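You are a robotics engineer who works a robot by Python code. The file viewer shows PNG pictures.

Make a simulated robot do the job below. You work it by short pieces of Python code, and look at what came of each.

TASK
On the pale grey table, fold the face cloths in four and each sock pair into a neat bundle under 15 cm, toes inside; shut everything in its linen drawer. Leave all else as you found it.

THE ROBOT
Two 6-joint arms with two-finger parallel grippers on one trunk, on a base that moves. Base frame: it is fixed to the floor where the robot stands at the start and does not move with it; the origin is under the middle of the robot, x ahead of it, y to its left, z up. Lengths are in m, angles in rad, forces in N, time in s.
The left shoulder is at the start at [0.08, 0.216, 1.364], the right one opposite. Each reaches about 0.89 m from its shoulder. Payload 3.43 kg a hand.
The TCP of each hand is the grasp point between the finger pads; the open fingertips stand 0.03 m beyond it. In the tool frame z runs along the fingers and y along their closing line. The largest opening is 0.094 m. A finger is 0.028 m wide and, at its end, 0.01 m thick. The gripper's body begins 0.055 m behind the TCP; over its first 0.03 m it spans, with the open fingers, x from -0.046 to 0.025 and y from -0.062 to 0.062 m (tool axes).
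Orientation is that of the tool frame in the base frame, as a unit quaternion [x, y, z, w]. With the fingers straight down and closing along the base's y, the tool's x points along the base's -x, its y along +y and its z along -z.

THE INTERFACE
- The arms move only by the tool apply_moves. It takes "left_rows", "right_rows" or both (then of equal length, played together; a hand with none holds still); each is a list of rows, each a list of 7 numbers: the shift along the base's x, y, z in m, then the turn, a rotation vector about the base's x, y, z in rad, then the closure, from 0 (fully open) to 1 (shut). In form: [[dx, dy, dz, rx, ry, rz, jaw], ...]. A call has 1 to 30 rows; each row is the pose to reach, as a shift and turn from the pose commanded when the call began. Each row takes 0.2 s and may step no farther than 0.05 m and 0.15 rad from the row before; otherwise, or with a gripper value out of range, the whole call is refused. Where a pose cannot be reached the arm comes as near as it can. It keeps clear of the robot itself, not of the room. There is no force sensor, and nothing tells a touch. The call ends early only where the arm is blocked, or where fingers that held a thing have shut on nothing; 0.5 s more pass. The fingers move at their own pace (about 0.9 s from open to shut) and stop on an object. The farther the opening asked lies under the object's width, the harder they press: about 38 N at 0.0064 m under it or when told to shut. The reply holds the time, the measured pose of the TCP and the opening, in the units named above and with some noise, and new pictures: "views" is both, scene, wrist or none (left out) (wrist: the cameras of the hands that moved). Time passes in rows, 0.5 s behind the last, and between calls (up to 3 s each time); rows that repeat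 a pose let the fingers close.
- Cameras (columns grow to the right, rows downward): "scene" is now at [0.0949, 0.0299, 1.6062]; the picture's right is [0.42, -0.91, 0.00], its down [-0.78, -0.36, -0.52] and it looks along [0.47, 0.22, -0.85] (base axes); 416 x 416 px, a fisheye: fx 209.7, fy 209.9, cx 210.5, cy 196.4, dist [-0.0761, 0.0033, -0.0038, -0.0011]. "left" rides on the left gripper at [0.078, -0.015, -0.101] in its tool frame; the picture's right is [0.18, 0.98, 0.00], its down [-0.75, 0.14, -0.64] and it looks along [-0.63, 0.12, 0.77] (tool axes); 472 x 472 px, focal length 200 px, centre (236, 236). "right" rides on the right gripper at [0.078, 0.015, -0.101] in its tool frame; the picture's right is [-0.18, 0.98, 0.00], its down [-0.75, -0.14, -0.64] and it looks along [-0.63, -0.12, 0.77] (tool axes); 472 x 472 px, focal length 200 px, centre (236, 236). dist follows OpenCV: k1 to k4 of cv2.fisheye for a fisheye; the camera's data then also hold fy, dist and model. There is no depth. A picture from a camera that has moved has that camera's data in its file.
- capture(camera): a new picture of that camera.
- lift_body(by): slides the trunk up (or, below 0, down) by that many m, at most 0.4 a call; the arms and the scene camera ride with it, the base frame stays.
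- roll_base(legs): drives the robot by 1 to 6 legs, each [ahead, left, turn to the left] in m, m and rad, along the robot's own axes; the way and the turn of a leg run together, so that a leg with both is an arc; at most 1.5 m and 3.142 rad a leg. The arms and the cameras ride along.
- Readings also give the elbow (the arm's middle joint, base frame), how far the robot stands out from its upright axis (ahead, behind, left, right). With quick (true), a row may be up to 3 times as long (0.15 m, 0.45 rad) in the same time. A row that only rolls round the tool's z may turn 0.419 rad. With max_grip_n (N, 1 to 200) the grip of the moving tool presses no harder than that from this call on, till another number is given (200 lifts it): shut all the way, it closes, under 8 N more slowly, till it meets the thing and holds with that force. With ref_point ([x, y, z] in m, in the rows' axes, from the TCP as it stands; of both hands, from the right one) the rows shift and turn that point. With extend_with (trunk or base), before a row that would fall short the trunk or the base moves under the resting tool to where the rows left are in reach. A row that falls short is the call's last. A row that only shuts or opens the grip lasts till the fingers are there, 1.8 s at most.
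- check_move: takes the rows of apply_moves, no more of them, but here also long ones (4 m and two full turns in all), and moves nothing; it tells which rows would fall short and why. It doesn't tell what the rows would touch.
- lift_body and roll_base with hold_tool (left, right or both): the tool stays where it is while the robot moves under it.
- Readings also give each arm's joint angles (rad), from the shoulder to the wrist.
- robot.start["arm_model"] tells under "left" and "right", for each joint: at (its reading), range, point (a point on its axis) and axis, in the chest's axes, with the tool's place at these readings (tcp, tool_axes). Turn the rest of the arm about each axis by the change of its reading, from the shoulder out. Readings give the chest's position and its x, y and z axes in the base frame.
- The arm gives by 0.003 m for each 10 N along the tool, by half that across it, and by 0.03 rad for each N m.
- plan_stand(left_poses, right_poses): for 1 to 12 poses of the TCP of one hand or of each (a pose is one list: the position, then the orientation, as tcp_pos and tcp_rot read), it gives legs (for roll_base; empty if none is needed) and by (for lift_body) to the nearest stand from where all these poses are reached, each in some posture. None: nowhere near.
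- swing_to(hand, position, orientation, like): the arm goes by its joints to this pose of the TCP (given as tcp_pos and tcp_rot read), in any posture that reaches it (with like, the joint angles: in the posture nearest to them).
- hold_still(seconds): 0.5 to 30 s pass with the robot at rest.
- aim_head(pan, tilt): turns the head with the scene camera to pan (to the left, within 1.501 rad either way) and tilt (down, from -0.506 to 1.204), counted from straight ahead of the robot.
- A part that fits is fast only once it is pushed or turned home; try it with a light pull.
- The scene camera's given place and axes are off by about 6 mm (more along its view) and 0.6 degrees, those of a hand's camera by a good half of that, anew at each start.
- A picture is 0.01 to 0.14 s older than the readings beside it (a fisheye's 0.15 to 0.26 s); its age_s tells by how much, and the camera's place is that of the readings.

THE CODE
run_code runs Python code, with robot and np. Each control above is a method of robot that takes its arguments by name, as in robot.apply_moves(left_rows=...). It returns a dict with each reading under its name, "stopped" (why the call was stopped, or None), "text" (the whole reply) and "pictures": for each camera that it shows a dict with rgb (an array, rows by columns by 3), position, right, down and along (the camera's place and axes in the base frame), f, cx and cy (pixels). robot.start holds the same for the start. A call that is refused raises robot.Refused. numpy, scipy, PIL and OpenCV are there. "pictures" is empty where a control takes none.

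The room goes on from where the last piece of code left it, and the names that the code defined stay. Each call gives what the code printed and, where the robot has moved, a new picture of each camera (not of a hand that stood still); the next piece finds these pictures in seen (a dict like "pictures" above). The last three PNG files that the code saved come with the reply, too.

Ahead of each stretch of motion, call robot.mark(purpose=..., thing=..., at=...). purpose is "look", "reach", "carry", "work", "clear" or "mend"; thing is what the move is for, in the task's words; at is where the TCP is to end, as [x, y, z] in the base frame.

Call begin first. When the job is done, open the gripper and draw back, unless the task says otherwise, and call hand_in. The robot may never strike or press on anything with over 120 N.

Request:
begin()

```text
The code runs in /workdir/runs/start0.
time: 0.0
left_tcp_pos: [0.3802, 0.3527, 0.8953]
left_tcp_rot: [-0.001, 1.0, 0.0, -0.001]
left_width: 0.094
left_joint angles: [0.428, -0.03, 0.0, 2.033, 0.0, -2.005, -0.428]
left_elbow: [0.104, 0.227, 1.001]
right_tcp_pos: [0.3183, -0.0161, 0.8263]
right_tcp_rot: [0.0, 1.0, 0.0, 0.0]
right_width: 0.094
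right_joint angles: [-0.698, -0.122, 0.0, 1.908, 0.0, -1.787, 0.698]
right_elbow: [0.074, -0.22, 1.0]
trunk travel left (down, up): [-0.696, 0.144]
robot x, y, heading: [-0.0004, -0.0023, -0.003]
stands out: [0.43, 0.33, 0.41, 0.31]
chest position: [0.0002, 0.0001, 1.3639]
chest axes: [[1.0, 0.0, -0.0001], [0.0, 1.0, -0.0001], [0.0001, 0.0001, 1.0]]
head pan, tilt: [0.431, 1.025]
at 0 s; pictures: scene, right, left
```

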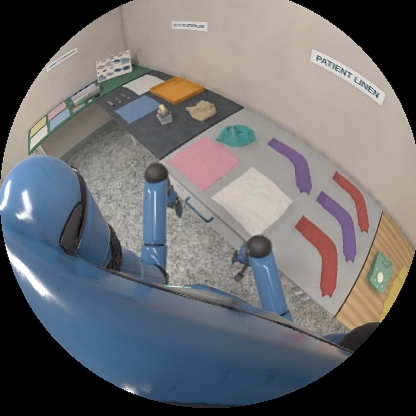

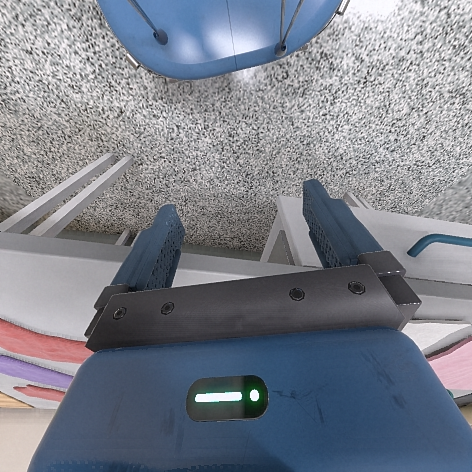

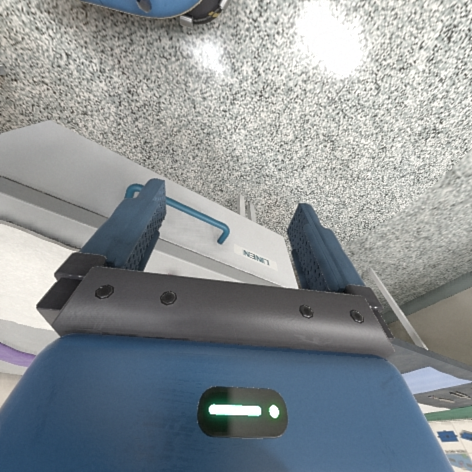

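```python
import json, cv2
from PIL import Image
print(robot.start.keys())
print(robot.start['text'])
print(json.dumps(robot.start['arm_model'],indent=0,default=str)[:4000])
for k,p in robot.start['pictures'].items():
    print(k,{a:b for a,b in p.items() if a!='rgb'})
im=robot.start['pictures']['scene']['rgb']
Image.fromarray(im).resize((1248,1248),Image.LANCZOS).save('s0.png')
print([m for m in dir(robot) if not m.startswith('_')])
```

```text
dict_keys(['stopped', 'text', 'time', 'left_tcp_pos', 'left_tcp_rot', 'left_width', 'left_joint angles', 'left_elbow', 'right_tcp_pos', 'right_tcp_rot', 'right_width', 'right_joint angles', 'right_elbow', 'trunk travel left (down, up)', 'robot x, y, heading', 'stands out', 'chest position', 'chest axes', 'head pan, tilt', 'pictures', 'arm_model'])
time: 0.0
left_tcp_pos: [0.3802, 0.3527, 0.8953]
left_tcp_rot: [-0.001, 1.0, 0.0, -0.001]
left_width: 0.094
left_joint angles: [0.428, -0.03, 0.0, 2.033, 0.0, -2.005, -0.428]
left_elbow: [0.104, 0.227, 1.001]
right_tcp_pos: [0.3183, -0.0161, 0.8263]
right_tcp_rot: [0.0, 1.0, 0.0, 0.0]
right_width: 0.094
right_joint angles: [-0.698, -0.122, 0.0, 1.908, 0.0, -1.787, 0.698]
right_elbow: [0.074, -0.22, 1.0]
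trunk travel left (down, up): [-0.696, 0.144]
robot x, y, heading: [-0.0004, -0.0023, -0.003]
stands out: [0.43, 0.33, 0.41, 0.31]
chest position: [0.0002, 0.0001, 1.3639]
chest axes: [[1.0, 0.0, -0.0001], [0.0, 1.0, -0.0001], [0.0001, 0.0001, 1.0]]
head pan, tilt: [0.431, 1.025]
{
"left": {
"at": [
0.42778,
-0.0295,
0.0,
2.03383,
-0.00087,
-2.00486,
-0.42708
],
"range": [
[
-1.8675,
1.8675
],
[
-1.15192,
2.16421
],
[
0.0,
0.0
],
[
0.03491,
2.56563
],
[
-2.86234,
2.86234
],
[
-2.00713,
2.00713
],
[
-3.00197,
3.00197
]
],
"point": [
[
0.0798,
0.2156,
0.1021
],
[
0.0798,
0.2156,
0.0002
],
[
0.0769,
0.2142,
-0.1085
],
[
0.1038,
0.2265,
-0.3631
],
[
0.2018,
0.2712,
-0.354
],
[
0.3801,
0.3525,
-0.2633
],
[
0.3801,
0.3525,
-0.3333
]
],
"axis": [
[
-0.0001,
-0.0001,
1.0
],
[
0.4149,
-0.9099,
0.0
],
[
0.0,
0.0,
0.0
],
[
0.4149,
-0.9099,
0.0
],
[
-0.8257,
-0.3765,
-0.4201
],
[
0.4152,
-0.9097,
-0.0008
],
[
0.0008,
-0.0005,
1.0
]
],
"slides": [
false,
false,
false,
false,
false,
false,
false
],
"tcp": [
0.38,
0.3526,
-0.4683
],
"tool_axes": [
[
-1.0,
-0.001,
0.0008
],
[
-0.001,
1.0,
0.0005
],
[
-0.0008,
0.0005,
-1.0
]
]
},
"right": {
"at": [
-0.69761,
-0.12182,
0.0,
1.90782,
-0.00017,
-1.78687,
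0.69813
],
"range": [
[
-1.8675,
1.8675
],
[
-1.15192,
2.16421
],
[
0.0,
0.0
],
[
0.03491,
2.56563
],
[
-2.86234,
2.86234
],
[
-2.00713,
2.00713
],
[
-3.00197,
3.00197
]
],
"point": [
[
0.0798,
-0.2157,
0.1021
],
[
0.0798,
-0.2157,
0.0002
],
[
0.0697,
-0.2242,
-0.1077
],
[
0.0743,
-0.2204,
-0.364
],
[
0.1564,
-0.1515,
-0.3785
],
[
0.3181,
-0.016,
-0.3323
],
[
0.3181,
-0.0161,
-0.4023
]
],
"axis": [
[
0.0001,
0.0001,
-1.0
],
[
0.6423,
-0.7664,
0.0
],
[
0.0,
0.0,
0.0
],
[
0.6423,
-0.7664,
0.0
],
[
0.7487,
0.6275,
0.2138
],
[
0.6423,
-0.7664,
0.0002
],
[
-0.0004,
-0.0006,
-1.0
]
],
"slides": [
false,
false,
false,
false,
false,
false,
false
],
"tcp": [
0.318,
-0.0161,
-0.5373
],
"tool_axes": [
[
-1.0,
0.0006,
0.0004
],
[
0.0006,
1.0,
-0.0006
],
[
-0.0004,
-0.0006,
-1.0
]
]
}
}
scene {'position': array([0.0949, 0.0299, 1.6062]), 'right': array([ 0.4183, -0.9083,  0.    ]), 'down': array([-0.7758, -0.3573, -0.5201]), 'along': array([ 0.4724,  0.2176, -0.8541]), 'f': 209.7, 'cx': 210.5, 'cy': 196.4, 'fy': 209.9, 'dist': array([-0.0761,  0.0033, -0.0038, -0.0011]), 'model': 'fisheye', 'age_s': 0.245}
right {'position': array([ 0.2401, -0.0012,  0.9288]), 'right': array([ 1.839e-01,  9.829e-01, -6.000e-04]), 'down': array([ 0.7531, -0.1405,  0.6426]), 'along': array([ 0.6317, -0.1187, -0.7661]), 'f': 199.5, 'cx': 236.0, 'cy': 236.0, 'age_s': 0.075}
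left {'position': array([0.3027, 0.3369, 0.9974]), 'right': array([-1.860e-01,  9.825e-01,  2.000e-04]), 'down': array([0.7531, 0.1425, 0.6423]), 'along': array([ 0.6311,  0.1195, -0.7664]), 'f': 199.5, 'cx': 236.0, 'cy': 236.0, 'age_s': 0.086}
['Refused', 'start']
at 0 s; pictures: s0.png
```

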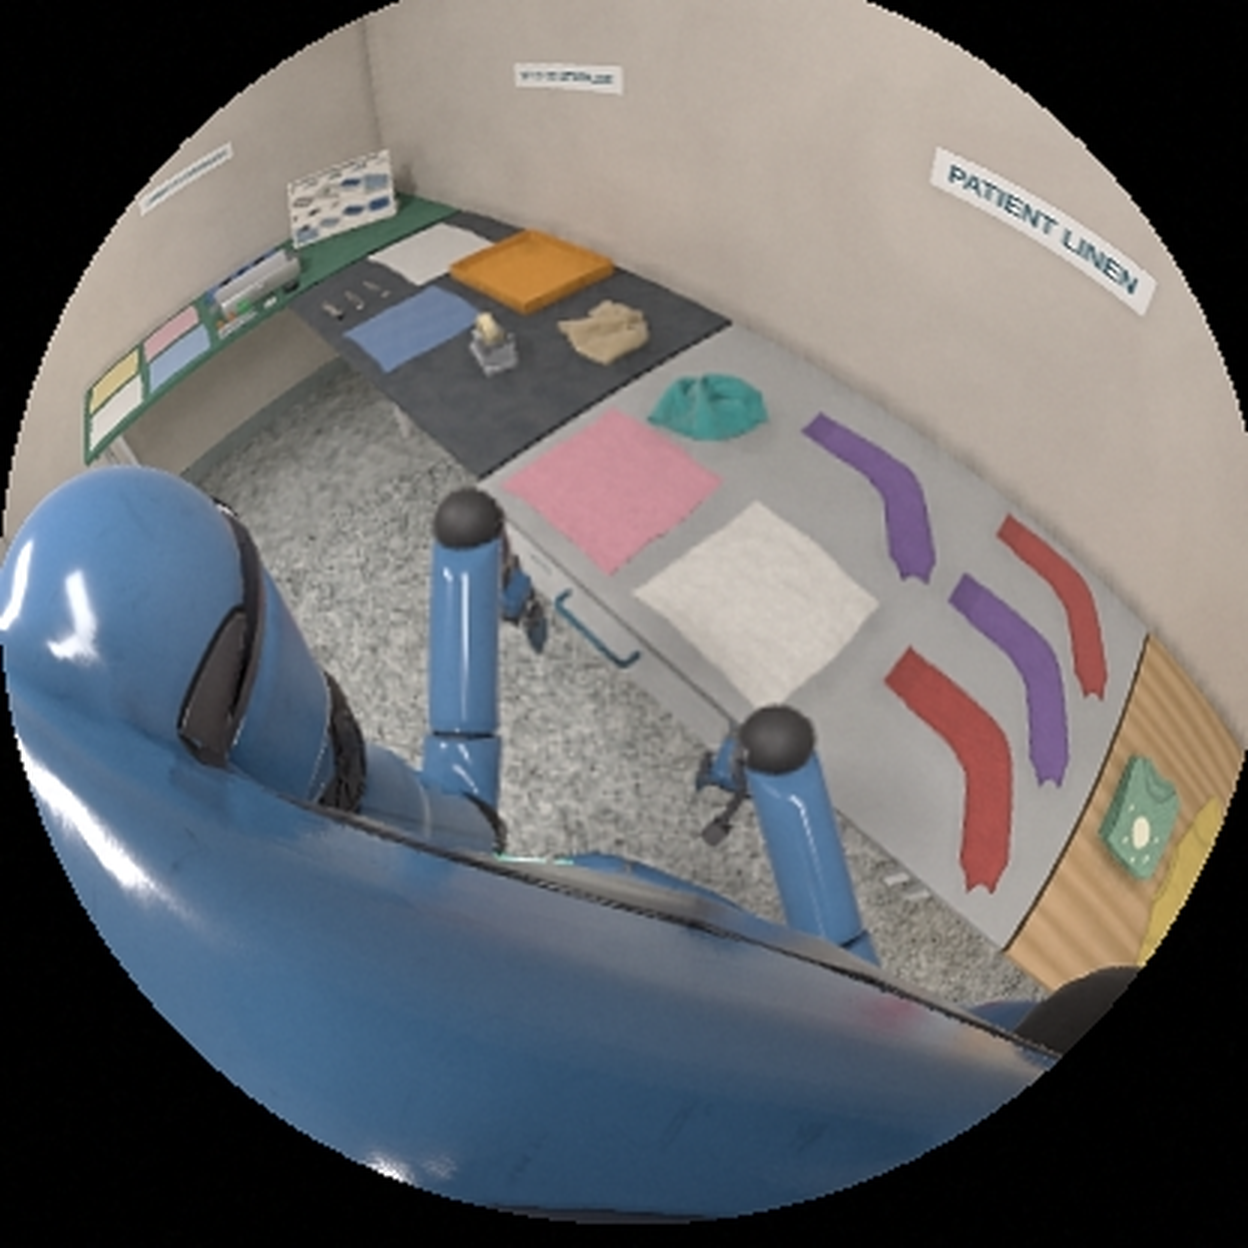

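```python
from scipy.spatial.transform import Rotation as R
from scipy.optimize import least_squares
def ray(p,u,v):
    u=np.asarray(u,float);v=np.asarray(v,float)
    x=(u-p['cx'])/p['f']; y=(v-p['cy'])/p.get('fy',p['f'])
    if p.get('model')=='fisheye':
        td=np.hypot(x,y); k=p['dist']; t=td.copy()
        for _ in range(20):
            f=t*(1+k[0]*t**2+k[1]*t**4+k[2]*t**6+k[3]*t**8)-td
            df=1+3*k[0]*t**2+5*k[1]*t**4+7*k[2]*t**6+9*k[3]*t**8
            t=t-f/df
        s=np.sin(t)/np.maximum(td,1e-9); c=np.stack([x*s,y*s,np.cos(t)],-1)
    else:
        c=np.stack([x,y,np.ones_like(x)],-1)
    d=c@np.stack([p['right'],p['down'],p['along']])
    return d/np.linalg.norm(d,axis=-1,keepdims=True)
def proj(p,P):
    P=np.asarray(P,float); c=(P-p['position'])@np.stack([p['right'],p['down'],p['along']]).T
    if p.get('model')=='fisheye':
        r=np.hypot(c[...,0],c[...,1]); t=np.arctan2(r,c[...,2]); k=p['dist']
        td=t*(1+k[0]*t**2+k[1]*t**4+k[2]*t**6+k[3]*t**8)
        s=td/np.maximum(r,1e-9)
        uv=np.stack([p['cx']+p['f']*c[...,0]*s,p['cy']+p['fy']*c[...,1]*s],-1)
        uv[t>1.35]=-1000
        return uv
    z=np.where(c[...,2]>1e-3,c[...,2],1e-6)
    return np.stack([p['cx']+p['f']*c[...,0]/z,p['cy']+p['f']*c[...,1]/z],-1)
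def onz(p,u,v,z):
    d=ray(p,u,v); t=(z-p['position'][2])/d[...,2]
    return p['position']+d*t[...,None]
def tri(obs):
    A=np.zeros((3,3));b=np.zeros(3)
    for p,u,v in obs:
        d=ray(p,u,v);M=np.eye(3)-np.outer(d,d);A+=M;b+=M@p['position']
    X=np.linalg.solve(A,b)
    return X,[np.round(proj(p,X)-[u,v],1) for p,u,v in obs]
def ortho(p,z,xr,yr,res=0.001,name=None,grid=0.05,img=None):
    xs=np.arange(xr[1],xr[0],-res); ys=np.arange(yr[1],yr[0],-res)
    X,Y=np.meshgrid(xs,ys,indexing='ij')
    uv=proj(p,np.stack([X,Y,np.full_like(X,z)],-1)).astype(np.float32)
    im=cv2.remap(np.ascontiguousarray(p['rgb'] if img is None else img),uv[...,0],uv[...,1],cv2.INTER_CUBIC)
    if grid:
        ov=im.copy()
        for x in np.arange(np.ceil(xr[0]/grid)*grid,xr[1],grid):
            r=int(round((xr[1]-x)/res)); cv2.line(ov,(0,r),(im.shape[1],r),(0,0,0),1)
        for y in np.arange(np.ceil(yr[0]/grid)*grid,yr[1],grid):
            c=int(round((yr[1]-y)/res)); cv2.line(ov,(c,0),(c,im.shape[0]),(0,0,0),1)
        im=cv2.addWeighted(im,0.8,ov,0.2,0)
        for x in np.arange(np.ceil(xr[0]/grid)*grid,xr[1],grid):
            r=int(round((xr[1]-x)/res)); cv2.putText(im,'%.2f'%x,(0,r),0,0.4,(0,0,255),1)
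        for y in np.arange(np.ceil(yr[0]/grid)*grid,yr[1],grid):
            c=int(round((yr[1]-y)/res)); cv2.putText(im,'%.2f'%y,(c-15,12),0,0.4,(0,0,255),1)
    if name: Image.fromarray(im).save(name)
    return im
def big(p,name,box=None,s=3):
    im=Image.fromarray(p['rgb'])
    if box: im=im.crop(box)
    im.resize((int(im.width*s),int(im.height*s)),Image.BICUBIC).save(name)
def avgcap(cam,n=6):
    ps=[robot.capture(camera=cam)['pictures'][cam] for _ in range(n)]
    p=dict(ps[-1]); p['rgb']=np.mean([q['rgb'].astype(float) for q in ps],0).round().astype(np.uint8)
    for k in ['position','right','down','along']: p[k]=np.mean([q[k] for q in ps],0)
    return p
S0=avgcap('scene'); L0=avgcap('left',3); R0=avgcap('right',3)
robot.mark(purpose='look',thing='face cloths and socks on the pale grey table',at=[0.3183,-0.0161,0.8263])
r=robot.aim_head(pan=0.0,tilt=0.85)
print(r['text'])
S1=avgcap('scene')
print({a:b for a,b in S1.items() if a!='rgb'})
big(S1,'s1.png'); big(L0,'l0.png',s=2); big(R0,'r0.png',s=2)
```

```text
time: 1.3
left_tcp_pos: [0.3802, 0.3527, 0.8953]
left_tcp_rot: [-0.001, 1.0, 0.0, -0.001]
left_width: 0.094
left_joint angles: [0.428, -0.03, 0.0, 2.033, -0.002, -2.005, -0.428]
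left_elbow: [0.104, 0.227, 1.001]
right_tcp_pos: [0.3183, -0.0161, 0.8263]
right_tcp_rot: [0.0, 1.0, 0.0, 0.0]
right_width: 0.094
right_joint angles: [-0.698, -0.122, 0.0, 1.908, 0.0, -1.787, 0.698]
right_elbow: [0.074, -0.22, 1.0]
trunk travel left (down, up): [-0.696, 0.144]
robot x, y, heading: [-0.0004, -0.0023, -0.003]
stands out: [0.43, 0.33, 0.41, 0.31]
chest position: [0.0002, -0.0, 1.3639]
chest axes: [[1.0, 0.0, -0.0002], [0.0, 1.0, 0.0], [0.0002, 0.0, 1.0]]
head pan, tilt: [0.0, 0.85]
{'position': array([1.1220e-01, 1.0000e-04, 1.6195e+00]), 'right': array([-1.e-04, -1.e+00,  0.e+00]), 'down': array([-0.7514,  0.    , -0.6598]), 'along': array([ 6.598e-01, -1.000e-04, -7.514e-01]), 'f': 209.7, 'cx': 210.5, 'cy': 196.4, 'fy': 209.9, 'dist': array([-0.0761,  0.0033, -0.0038, -0.0011]), 'model': 'fisheye', 'age_s': 0.233}
at 1 s; pictures: scene, s1.png, l0.png, r0.png
```

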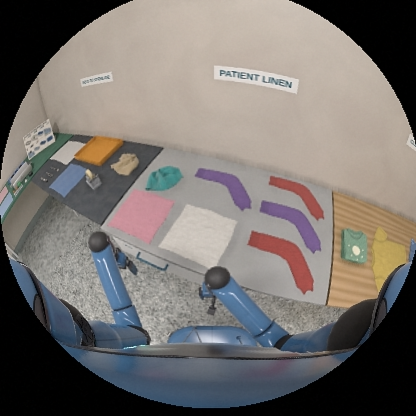

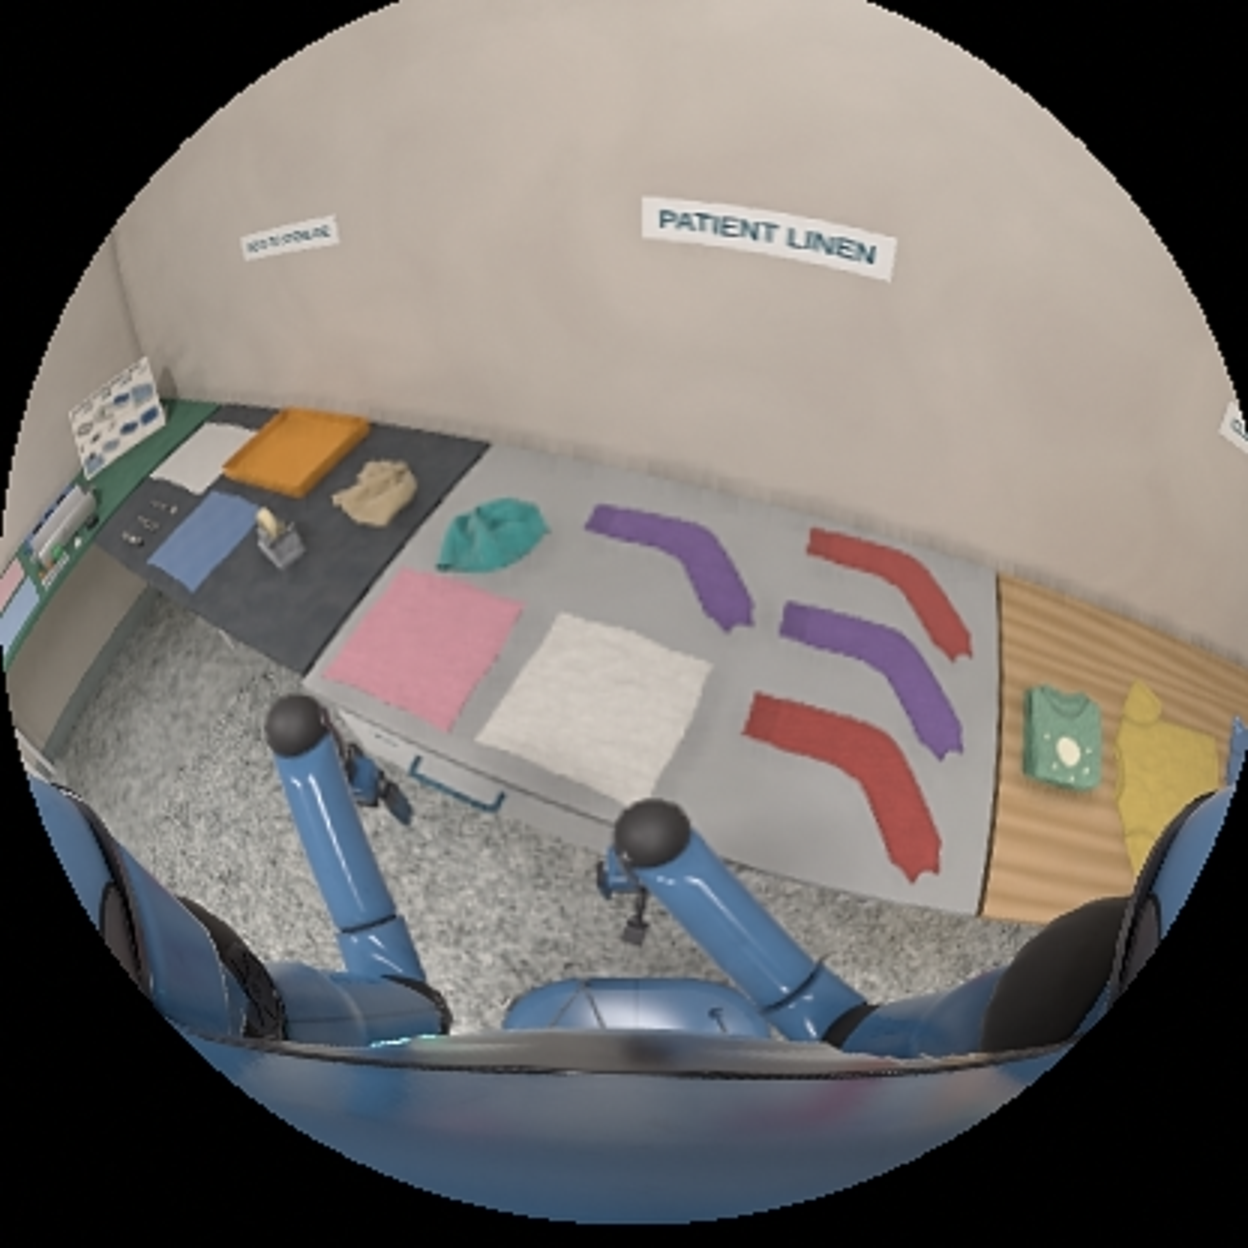

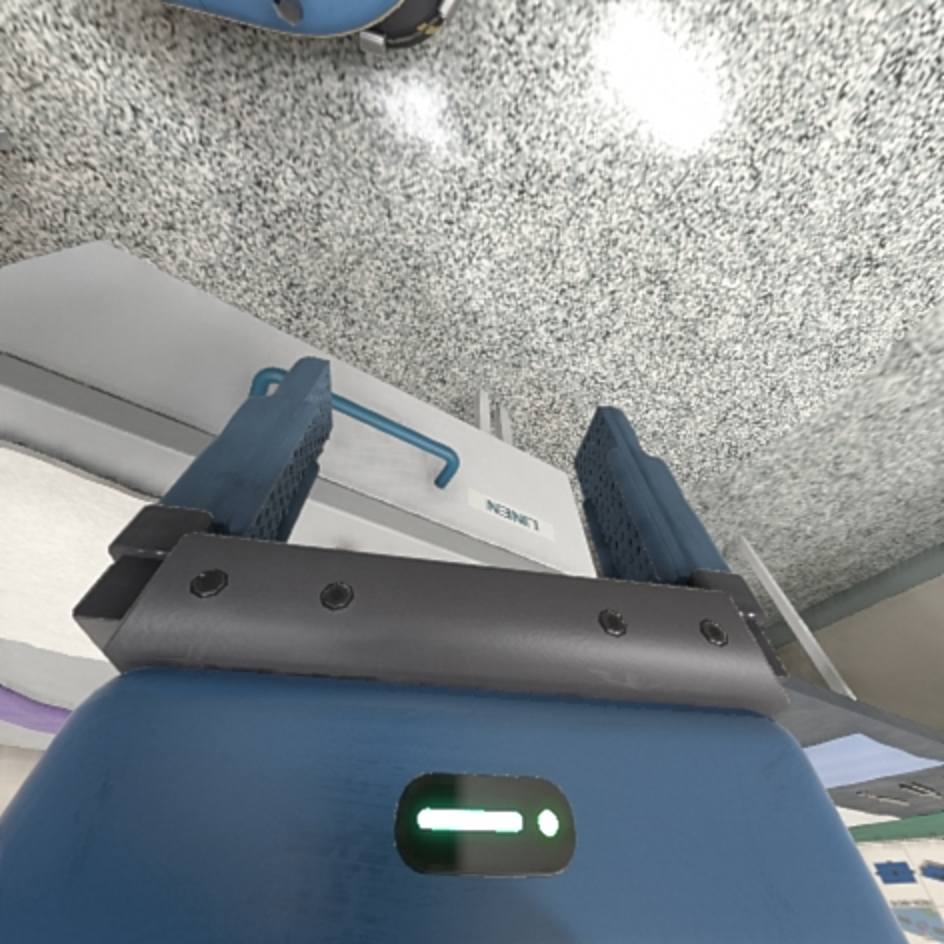

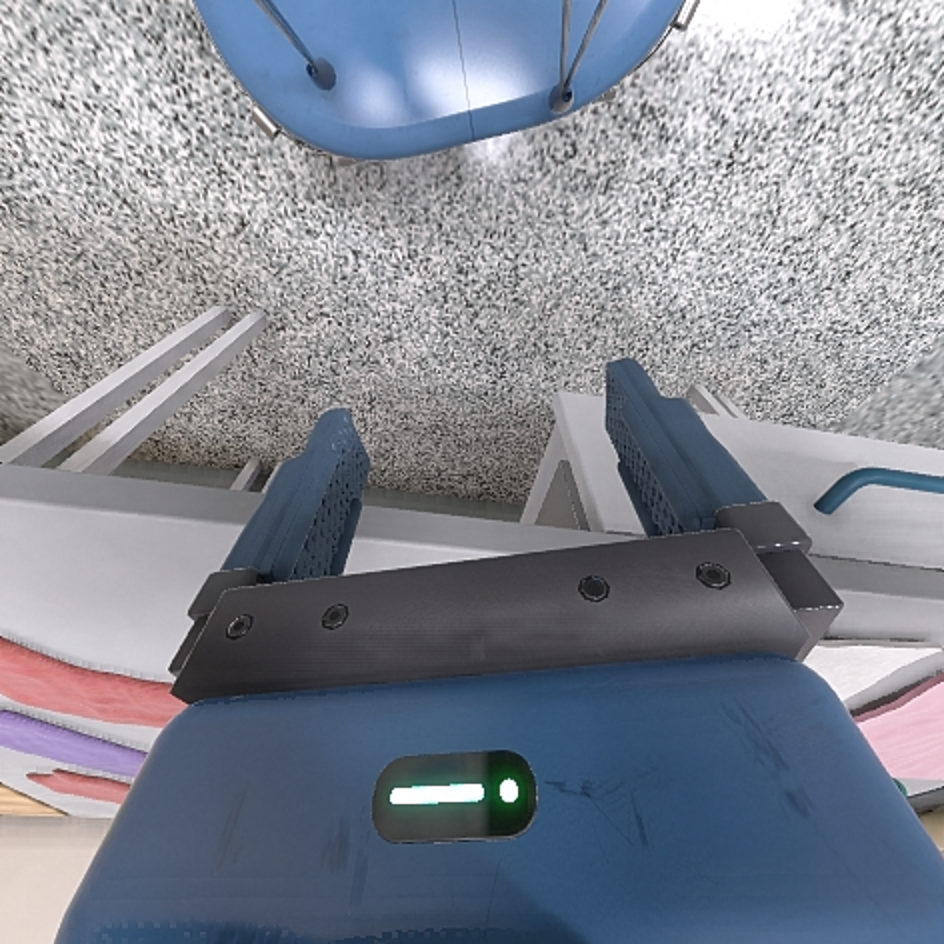

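```python
def c(u,v,s): return ((u+0.5)/s-0.5,(v+0.5)/s-0.5)
print('handle L end',tri([(L0,*c(441,484,2)),(S1,*c(417,760,3)),(S0,*c(567,594,3))]))
print('handle R end',tri([(R0,*c(822,508,2)),(S1,*c(503,797,3)),(S0,*c(636,655,3))]))
print('handle R bend',tri([(R0,*c(865,476,2)),(L0,*c(266,375,2)),(S1,*c(496,809,3)),(S0,*c(624,665,3))]))
print('handle L bend',tri([(L0,*c(453,458,2)),(S1,*c(412,773,3)),(S0,*c(558,606,3))]))
print('white corner',tri([(R0,*c(940,650,2)),(S1,*c(476,740,3))]))
print('drawer bottom R corner',tri([(R0,*c(554,392,2)),(L0,*c(105,240,2))]))
a=ortho(S1,0.76,(0.25,1.35),(-0.75,0.85),res=0.00125,name='o1.png',grid=0.1)
big(R0,'r0.png',box=(372,250,472,420),s=6)
```

```text
handle L end (array([0.52412038, 0.34751694, 0.74180019]), [array([-2.5, -3.3]), array([-0.2, -0.7]), array([-0.7, -0.6])])
handle R end (array([0.47109321, 0.1970732 , 0.73702523]), [array([ 1.2, -0.8]), array([ 0.1, -0.5]), array([0. , 0.4])])
handle R bend (array([0.45232018, 0.21204676, 0.73249756]), [array([-4.7,  1.1]), array([-3.1, -4.4]), array([-0.9, -0.7]), array([-0.6, -0.4])])
handle L bend (array([0.50389437, 0.35498873, 0.73072188]), [array([-2., -3.]), array([ 0.1, -0.5]), array([-0.7, -0.8])])
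white corner (array([0.52609741, 0.23142346, 0.81311652]), [array([-1.5,  0.7]), array([-0.3,  0.2])])
drawer bottom R corner (array([0.42731553, 0.03860649, 0.60527216]), [array([-0. ,  0.2]), array([ 0. , -0.2])])
at 1 s; pictures: o1.png, r0.png
```

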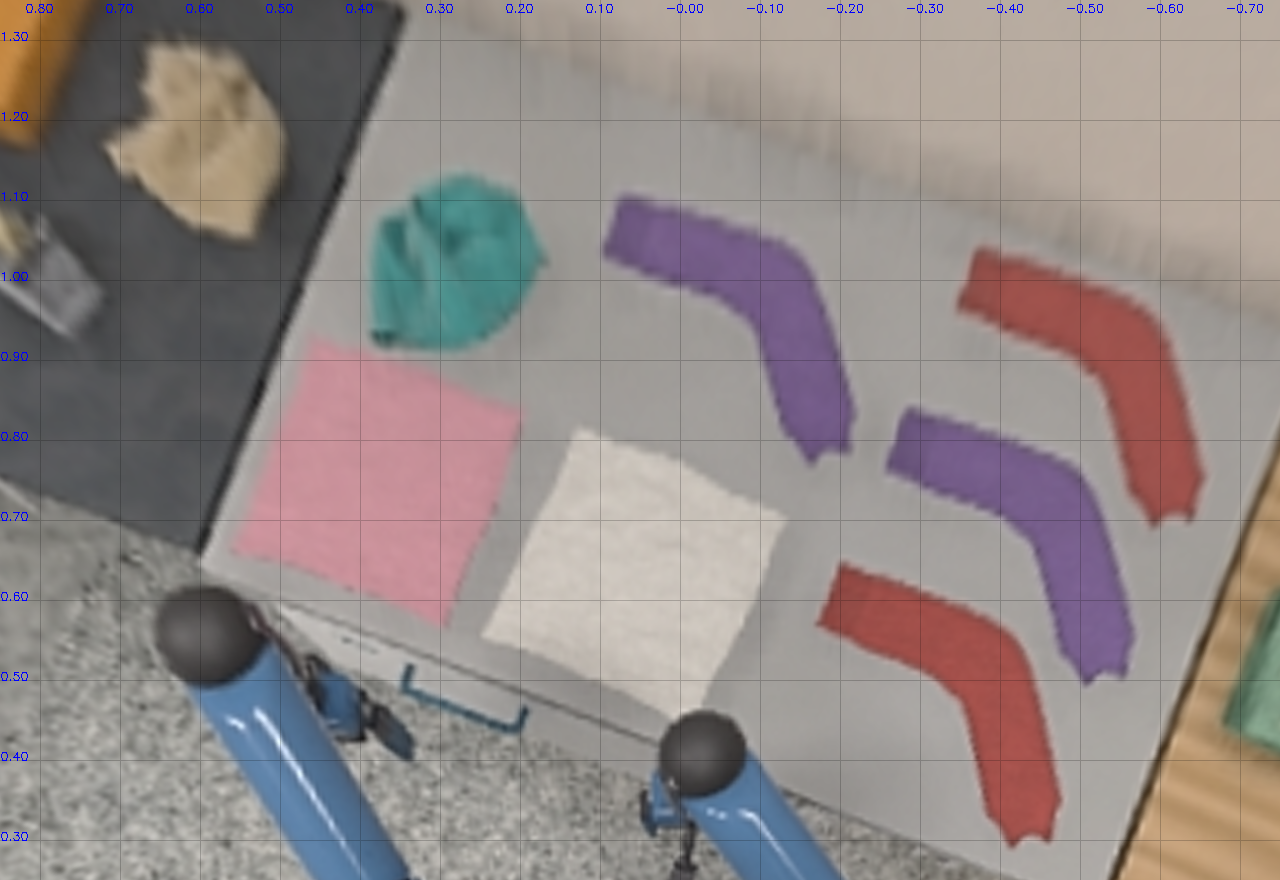

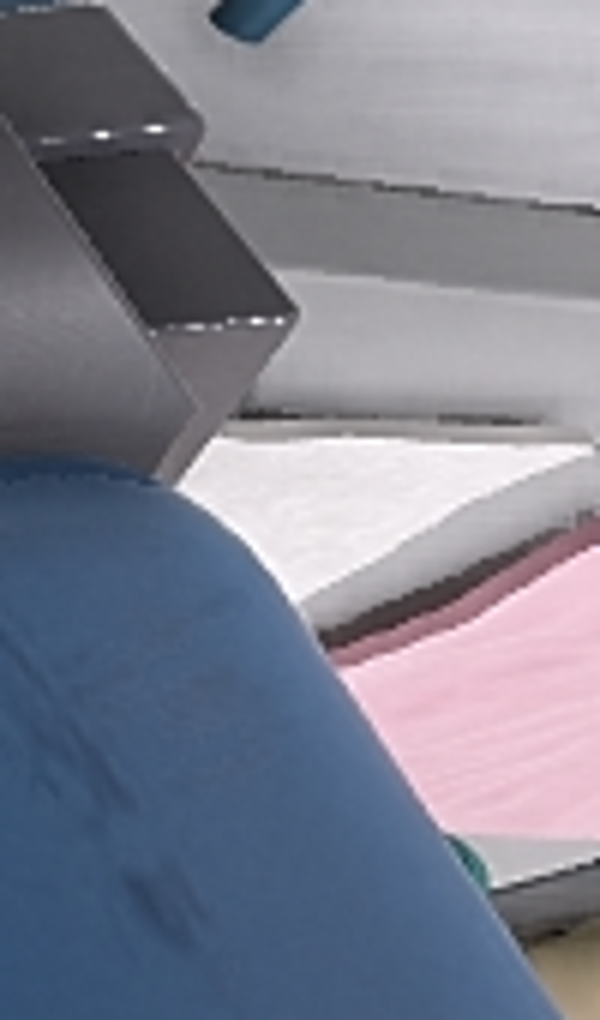

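```python
# table front edge (top) as a line from several cameras
obs=[(R0,c(0,503,2)),(R0,c(225,526,2)),(R0,c(360,538,2)),(R0,c(850,588,2)),(R0,c(940,599,2)),
     (L0,c(0,383,2)),(L0,c(190,457,2)),(L0,c(315,503,2)),(L0,c(470,560,2)),
     (S1,c(975,914,3)),(S1,c(740,862,3)),(S1,c(305,681,3))]
for z in [0.80,0.81,0.82]:
    P=np.array([onz(p,*uv,z) for p,uv in obs])
    A=np.polyfit(P[:,1],P[:,0],1)
    print(z,A,np.degrees(np.arctan(A[0])),np.round(P[:,0]-np.polyval(A,P[:,1]),4))
for uv in [(305,681),(977,914),(490,445),(997,575)]: print(onz(S1,*c(*uv,3),0.81))
AM=robot.start['arm_model']
def fk(h,q):
    m=AM[h]; p=np.array(m['tcp']); Rm=np.array(m['tool_axes']).T
    pts=[np.array(x) for x in m['point']]
    el=pts[3].copy(); wr=pts[5].copy()
    for i in range(6,-1,-1):
        if i==2: continue
        a=np.array(m['axis'][i]); a=a/np.linalg.norm(a)
        Q=R.from_rotvec(a*(q[i]-m['at'][i])).as_matrix()
        p=pts[i]+Q@(p-pts[i]); Rm=Q@Rm
        if i<5: wr=pts[i]+Q@(wr-pts[i])
        if i<3: el=pts[i]+Q@(el-pts[i])
    return p,Rm,el,wr
def ik(h,p,Rm,q0=None):
    m=AM[h]; idx=[0,1,3,4,5,6]; rg=np.array(m['range'])[idx]
    q0=np.array(m['at'] if q0 is None else q0,float)
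    def f(x):
        q=np.zeros(7);q[idx]=x; a,b,_,_=fk(h,q)
        return np.r_[a-p,0.2*R.from_matrix(b@Rm.T).as_rotvec()]
    s=least_squares(f,np.clip(q0[idx],rg[:,0]+1e-3,rg[:,1]-1e-3),bounds=(rg[:,0],rg[:,1]),max_nfev=40)
    q=np.zeros(7);q[idx]=s.x
    return q,np.linalg.norm(s.fun)
DOWN=np.diag([-1.,1,-1])
for ch in [1.364,1.28,1.2]:
  for tilt in [0,0.35,0.7]:
    out=[]
    for z in [0.84,0.95,1.08]:
        ok=[round(x,2) for x in np.arange(0.2,1.0,0.04) if ik('left',np.array([x,0.216,z-ch]),R.from_rotvec([0,-tilt,0]).as_matrix()@DOWN,[0,0.3,0,1.3,0,-1.6,0])[1]<1e-3]
        out.append((z,ok[0],ok[-1]) if ok else None)
    print(ch,tilt,out)
ortho(S1,0.81,(0.2,1.3),(-0.75,0.65),res=0.00125,name='o1.png',grid=0.1)
big(S1,'s1.png',box=(130,150,200,200),s=12)
```

```text
0.8 [0.3850785  0.40715487] 21.06062273231389 [ 0.0078  0.0052  0.0021 -0.0053 -0.0053  0.0035  0.0046  0.0028 -0.0001
 -0.0068 -0.006  -0.0024]
0.81 [0.38378059 0.39694242] 20.995832667376852 [ 0.0041  0.0019 -0.0009 -0.0074 -0.0073  0.0019  0.003   0.0013 -0.0013
 -0.0007  0.0005  0.005 ]
0.82 [0.38222446 0.38675405] 20.918078903297026 [ 0.0005 -0.0014 -0.0039 -0.0096 -0.0094  0.0002  0.0014 -0.     -0.0024
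  0.0052  0.0069  0.0124]
[0.616734   0.55978854 0.81      ]
[ 0.20778014 -0.49226993  0.81      ]
[1.26142105 0.32355894 0.81      ]
[ 0.86443653 -0.74844262  0.81      ]
1.364 0 [(0.84, np.float64(0.2), np.float64(0.68)), (0.95, np.float64(0.6), np.float64(0.72)), (1.08, np.float64(0.72), np.float64(0.76))]
1.364 0.35 [(0.84, np.float64(0.2), np.float64(0.72)), (0.95, np.float64(0.32), np.float64(0.76)), (1.08, np.float64(0.64), np.float64(0.8))]
1.364 0.7 [(0.84, np.float64(0.2), np.float64(0.76)), (0.95, np.float64(0.32), np.float64(0.84)), (1.08, np.float64(0.48), np.float64(0.88))]
1.28 0 [(0.84, np.float64(0.24), np.float64(0.72)), (0.95, np.float64(0.68), np.float64(0.72)), (1.08, np.float64(0.76), np.float64(0.76))]
1.28 0.35 [(0.84, np.float64(0.28), np.float64(0.76)), (0.95, np.float64(0.56), np.float64(0.8)), (1.08, np.float64(0.72), np.float64(0.8))]
1.28 0.7 [(0.84, np.float64(0.2), np.float64(0.8)), (0.95, np.float64(0.44), np.float64(0.84)), (1.08, np.float64(0.56), np.float64(0.88))]
1.2 0 [(0.84, np.float64(0.68), np.float64(0.72)), (0.95, np.float64(0.72), np.float64(0.76)), None]
1.2 0.35 [(0.84, np.float64(0.36), np.float64(0.8)), (0.95, np.float64(0.68), np.float64(0.8)), (1.08, np.float64(0.76), np.float64(0.8))]
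1.2 0.7 [(0.84, np.float64(0.4), np.float64(0.84)), (0.95, np.float64(0.48), np.float64(0.88)), (1.08, np.float64(0.68), np.float64(0.88))]
at 1 s; pictures: o1.png, s1.png
```

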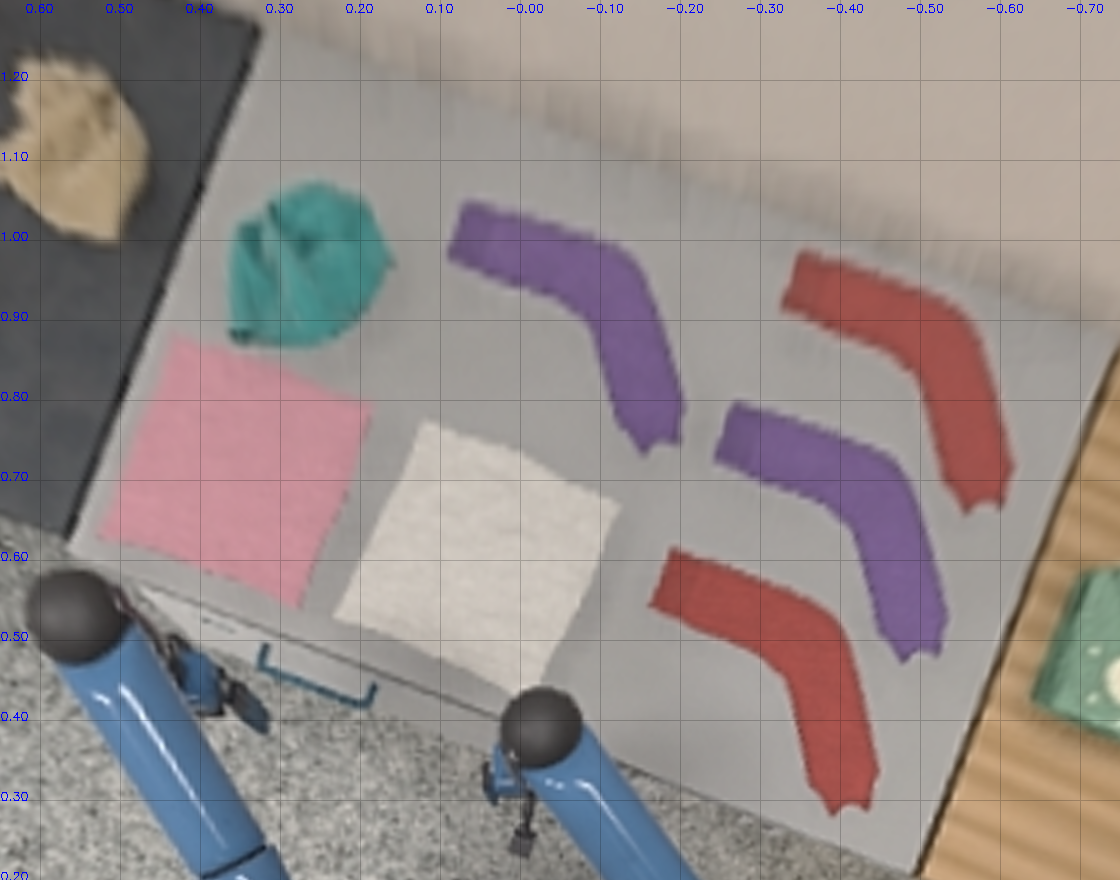

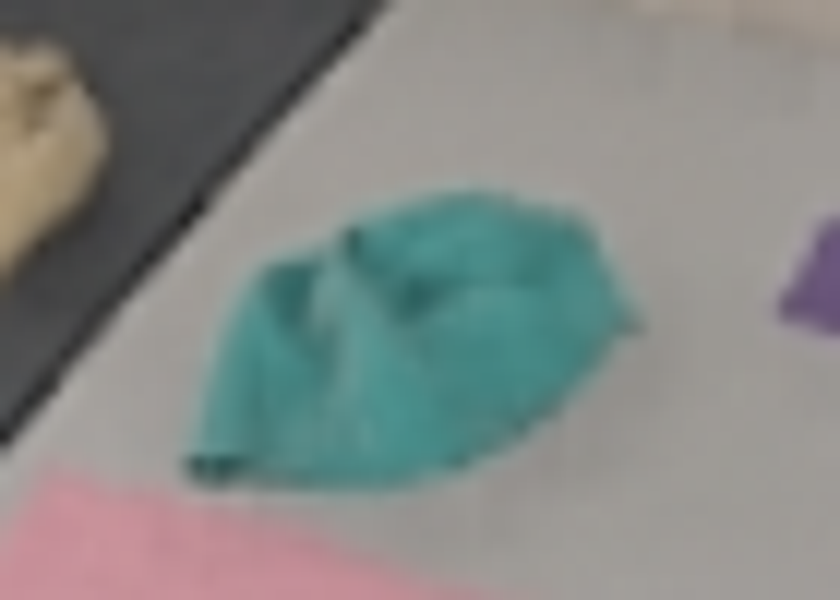

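```python
TH=-np.radians(21.1)
RT=R.from_rotvec([0,0,TH]).as_matrix()
def B(p): return np.asarray(p,float)@RT.T      # table -> base
def T(p): return np.asarray(p,float)@RT        # base -> table
def ori(yaw=0,tilt=0,side=0):
    # in table frame: yaw about z; tilt: fingers lean away (+a) ; side: fingers lean to +b
    return R.from_rotvec([side,0,0]).as_matrix()@R.from_rotvec([0,-tilt,0]).as_matrix()@R.from_rotvec([0,0,yaw]).as_matrix()@DOWN
def pose7(p,Rm): return list(B(p))+list(R.from_matrix(RT@Rm).as_quat())
def camT(p):
    q=dict(p)
    for k in ['position','right','down','along']: q[k]=T(p[k])
    return q
for a in [0.7,0.8,0.9,1.0]:
  for b in [0.55,-0.1]:
    try:
        r=robot.plan_stand(left_poses=[pose7([a,b+0.1,0.84],ori())],right_poses=[pose7([a,b-0.1,0.84],ori())])
        print(a,b,r['text'])
    except Exception as e: print(a,b,e)
print(tri([(R0,*c(470,142,2)),(S1,*c(640,980,3))]))
print(tri([(R0,*c(320,72,2)),(S1,*c(718,1012,3))]))
print(tri([(R0,*c(562,97,2)),(L0,*c(288,8,2))]))
ortho(camT(S1),0.81,(0.3,1.1),(-0.45,0.8),res=0.001,name='o1.png',grid=0.1)
```

```text
0.7 0.55 legs: [[0.3, 0.15, 0.0]]
by: -0.1
0.7 -0.1 legs: [[0.15, -0.225, 0.0], [0.0, 0.0, -0.262]]
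by: 0.0
0.8 0.55 legs: [[0.375, 0.375, 0.0], [0.0, 0.0, -0.262]]
by: -0.1
0.8 -0.1 legs: [[0.15, -0.3, 0.0], [0.0, 0.0, -0.262]]
by: -0.1
0.9 0.55 legs: None
by: None
0.9 -0.1 legs: [[0.15, -0.3, 0.0], [0.0, 0.0, -0.262]]
by: -0.2
1.0 0.55 legs: None
by: None
1.0 -0.1 legs: None
by: None
(array([ 0.24448636, -0.01287203,  0.0115603 ]), [array([-1.6,  0.3]), array([-0.8, -0. ])])
(array([ 0.13990081, -0.18520061,  0.1975552 ]), [array([-0.2,  0.5]), array([-0.1,  0.1])])
(array([0.22629835, 0.10601492, 0.29802703]), [array([-0.2,  1.6]), array([ 0. , -1.7])])
at 1 s; pictures: scene, o1.png
```

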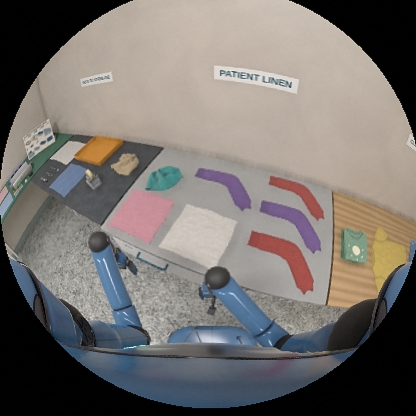

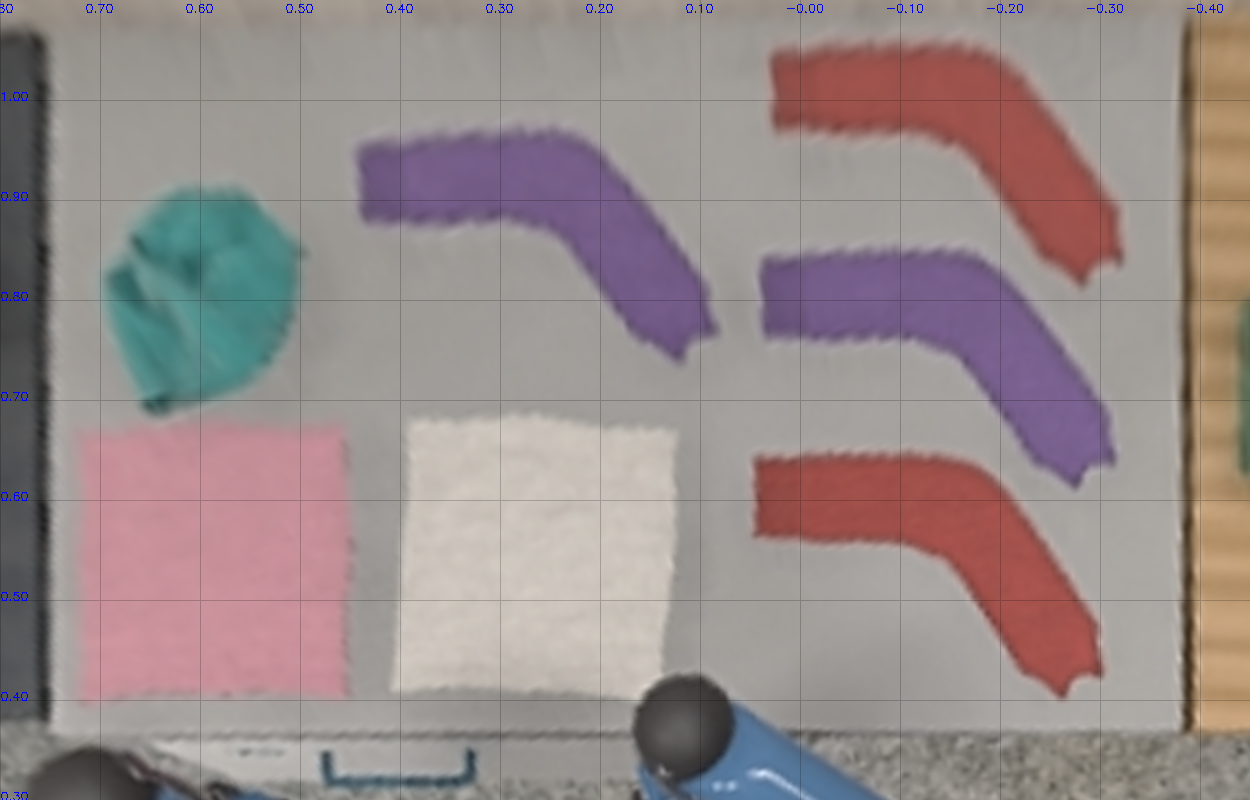

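```python
def leg_to(r,a,b,head):
    x,y,h=r['robot x, y, heading']; g=B([a,b,0])[:2]-[x,y]
    d=np.array([[np.cos(h),np.sin(h)],[-np.sin(h),np.cos(h)]])@g; w=TH+head-h
    if abs(w)<1e-3: return [float(d[0]),float(d[1]),float(w)]
    V=np.array([[np.sin(w),-(1-np.cos(w))],[1-np.cos(w),np.sin(w)]])/w
    v=np.linalg.solve(V,d); return [float(v[0]),float(v[1]),float(w)]
robot.mark(purpose='reach',thing='face cloths',at=list(B([0.44,0.41,0.9])))
r=robot.lift_body(by=0.07)
lg=leg_to(r,0.12,0.425,0); print(lg)
r=robot.roll_base(legs=[lg]); print(r['text'])
print(T([*r['robot x, y, heading'][:2],0]))
S2=camT(avgcap('scene'))
ortho(S2,0.81,(0.3,1.1),(-0.35,0.9),res=0.001,name='o1.png',grid=0.1)
big(S2,'s1.png')
```

```text
[0.19624998931511398, 0.40069570534384436, -0.36526447217080354]
time: 6.0
left_tcp_pos: [0.7428, 0.5522, 0.9647]
left_tcp_rot: [0.181, 0.984, 0.0, -0.001]
left_width: 0.094
left_joint angles: [0.428, -0.03, 0.0, 2.033, -0.002, -2.005, -0.428]
left_elbow: [0.439, 0.532, 1.071]
right_tcp_pos: [0.5537, 0.2295, 0.8961]
right_tcp_rot: [0.181, 0.983, -0.001, -0.001]
right_width: 0.094
right_joint angles: [-0.696, -0.12, 0.0, 1.908, 0.0, -1.787, 0.698]
right_elbow: [0.253, 0.125, 1.07]
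trunk travel left (down, up): [-0.765, 0.075]
robot x, y, heading: [0.2583, 0.3537, -0.369]
stands out: [0.43, 0.39, 0.42, 0.37]
chest position: [0.2624, 0.3584, 1.4337]
chest axes: [[0.9344, -0.3562, -0.0006], [0.3562, 0.9344, -0.0011], [0.0009, 0.0008, 1.0]]
head pan, tilt: [0.0, 0.85]
[0.11365103 0.42297284 0.        ]
at 6 s; pictures: scene, right, left, o1.png, s1.png
```

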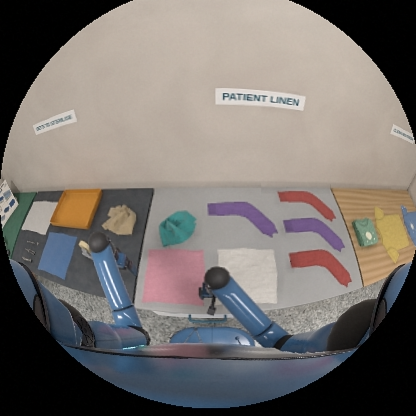

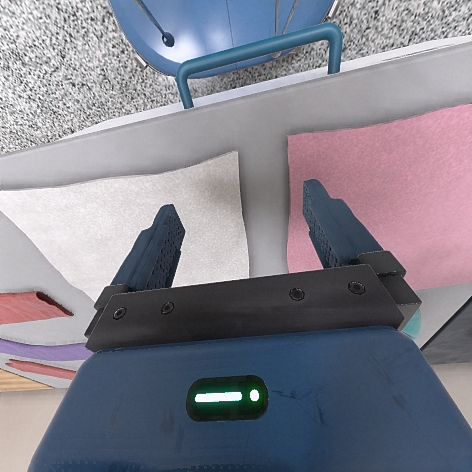

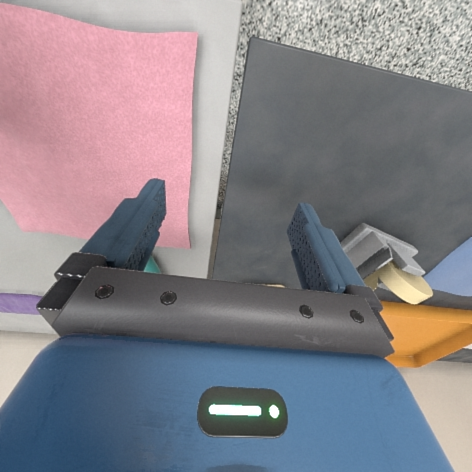

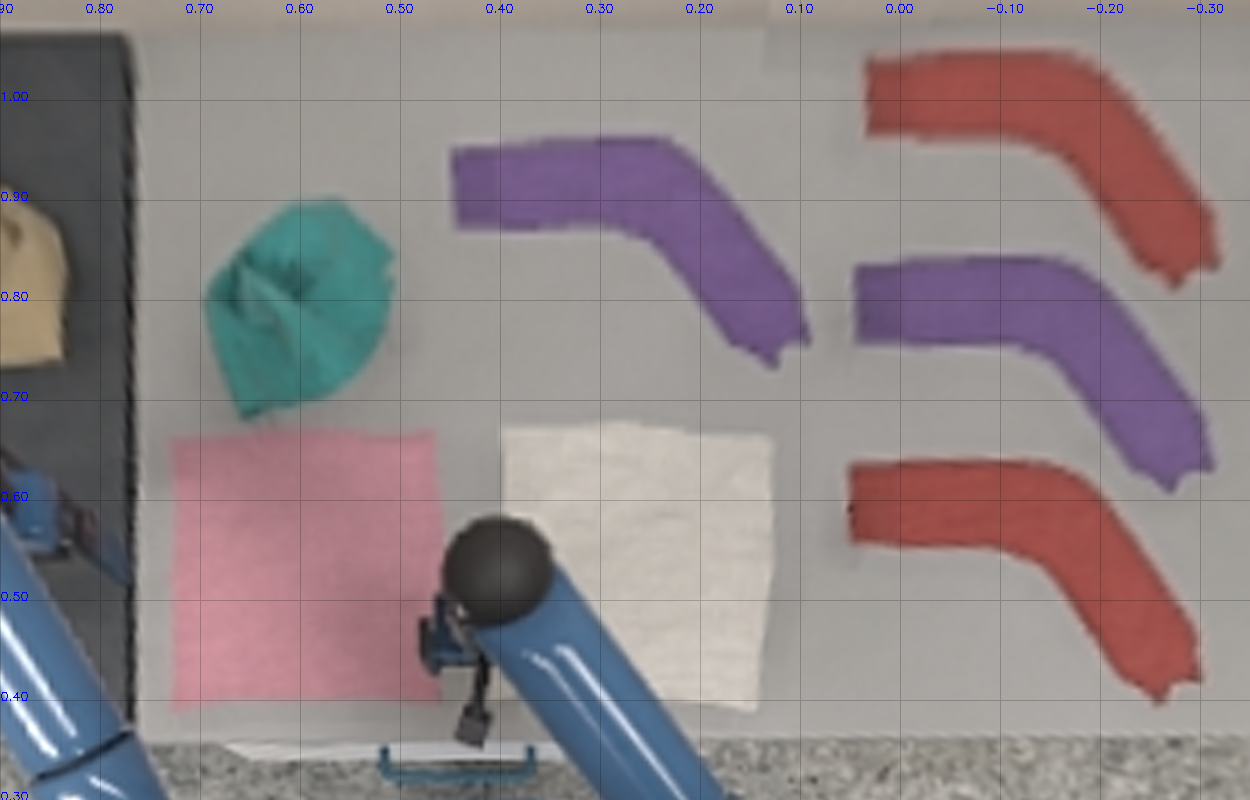

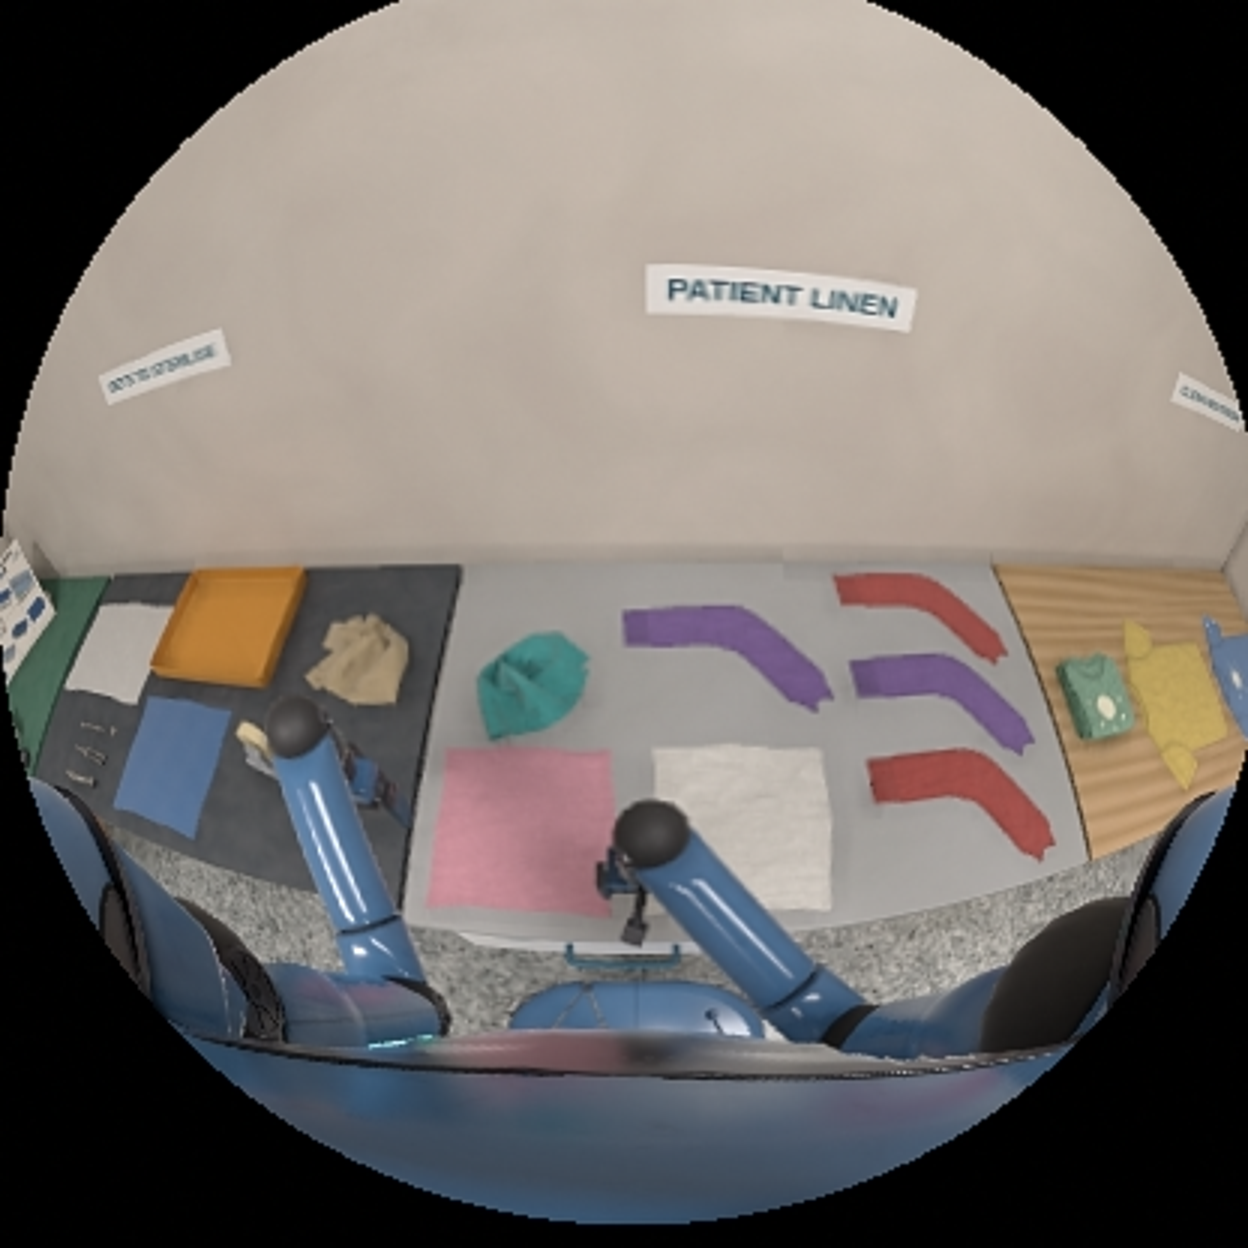

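```python
L2=camT(avgcap('left',4)); R2=camT(avgcap('right',4))
print('pink NR',tri([(R2,287,135),(S2,*c(612,916,3))]))
print('pink NL',tri([(L2,198,32),(S2,*c(427,905,3))]))
print('pink FL',tri([(L2,190,248),(S2,*c(446,748,3))]))
print('pink FR',tri([(L2,20,231),(S2,*c(611,751,3))]))
print('white NR',tri([(R2,0,190),(S2,*c(831,910,3))]))
a=ortho(L2,0.815,(0.3,0.75),(0.35,0.85),res=0.0008); b=ortho(R2,0.815,(0.3,0.75),(0.1,0.75),res=0.0008)
Image.fromarray(np.hstack([a,b])).save('o1.png')
big(R2,'r0.png',s=2.5); big(L2,'l0.png',s=2.5)
```

```text
pink NR (array([0.39105334, 0.45499607, 0.85945451]), [array([ 1.7, -4.5]), array([ 0.3, -0.5])])
pink NL (array([0.39602649, 0.72805112, 0.80257759]), [array([ 1.4, -2.8]), array([ 0.3, -0.4])])
pink FL (array([0.66191872, 0.7313901 , 0.81470547]), [array([-1.1, -1.9]), array([-0.5, -0.6])])
pink FR (array([0.67031679, 0.46581676, 0.81661904]), [array([-1.8, -3.7]), array([-0.5, -1.2])])
white NR (array([0.40335679, 0.13490499, 0.78333055]), [array([-7.3, -8.2]), array([-0.3, -2. ])])
at 6 s; pictures: o1.png, r0.png, l0.png
```

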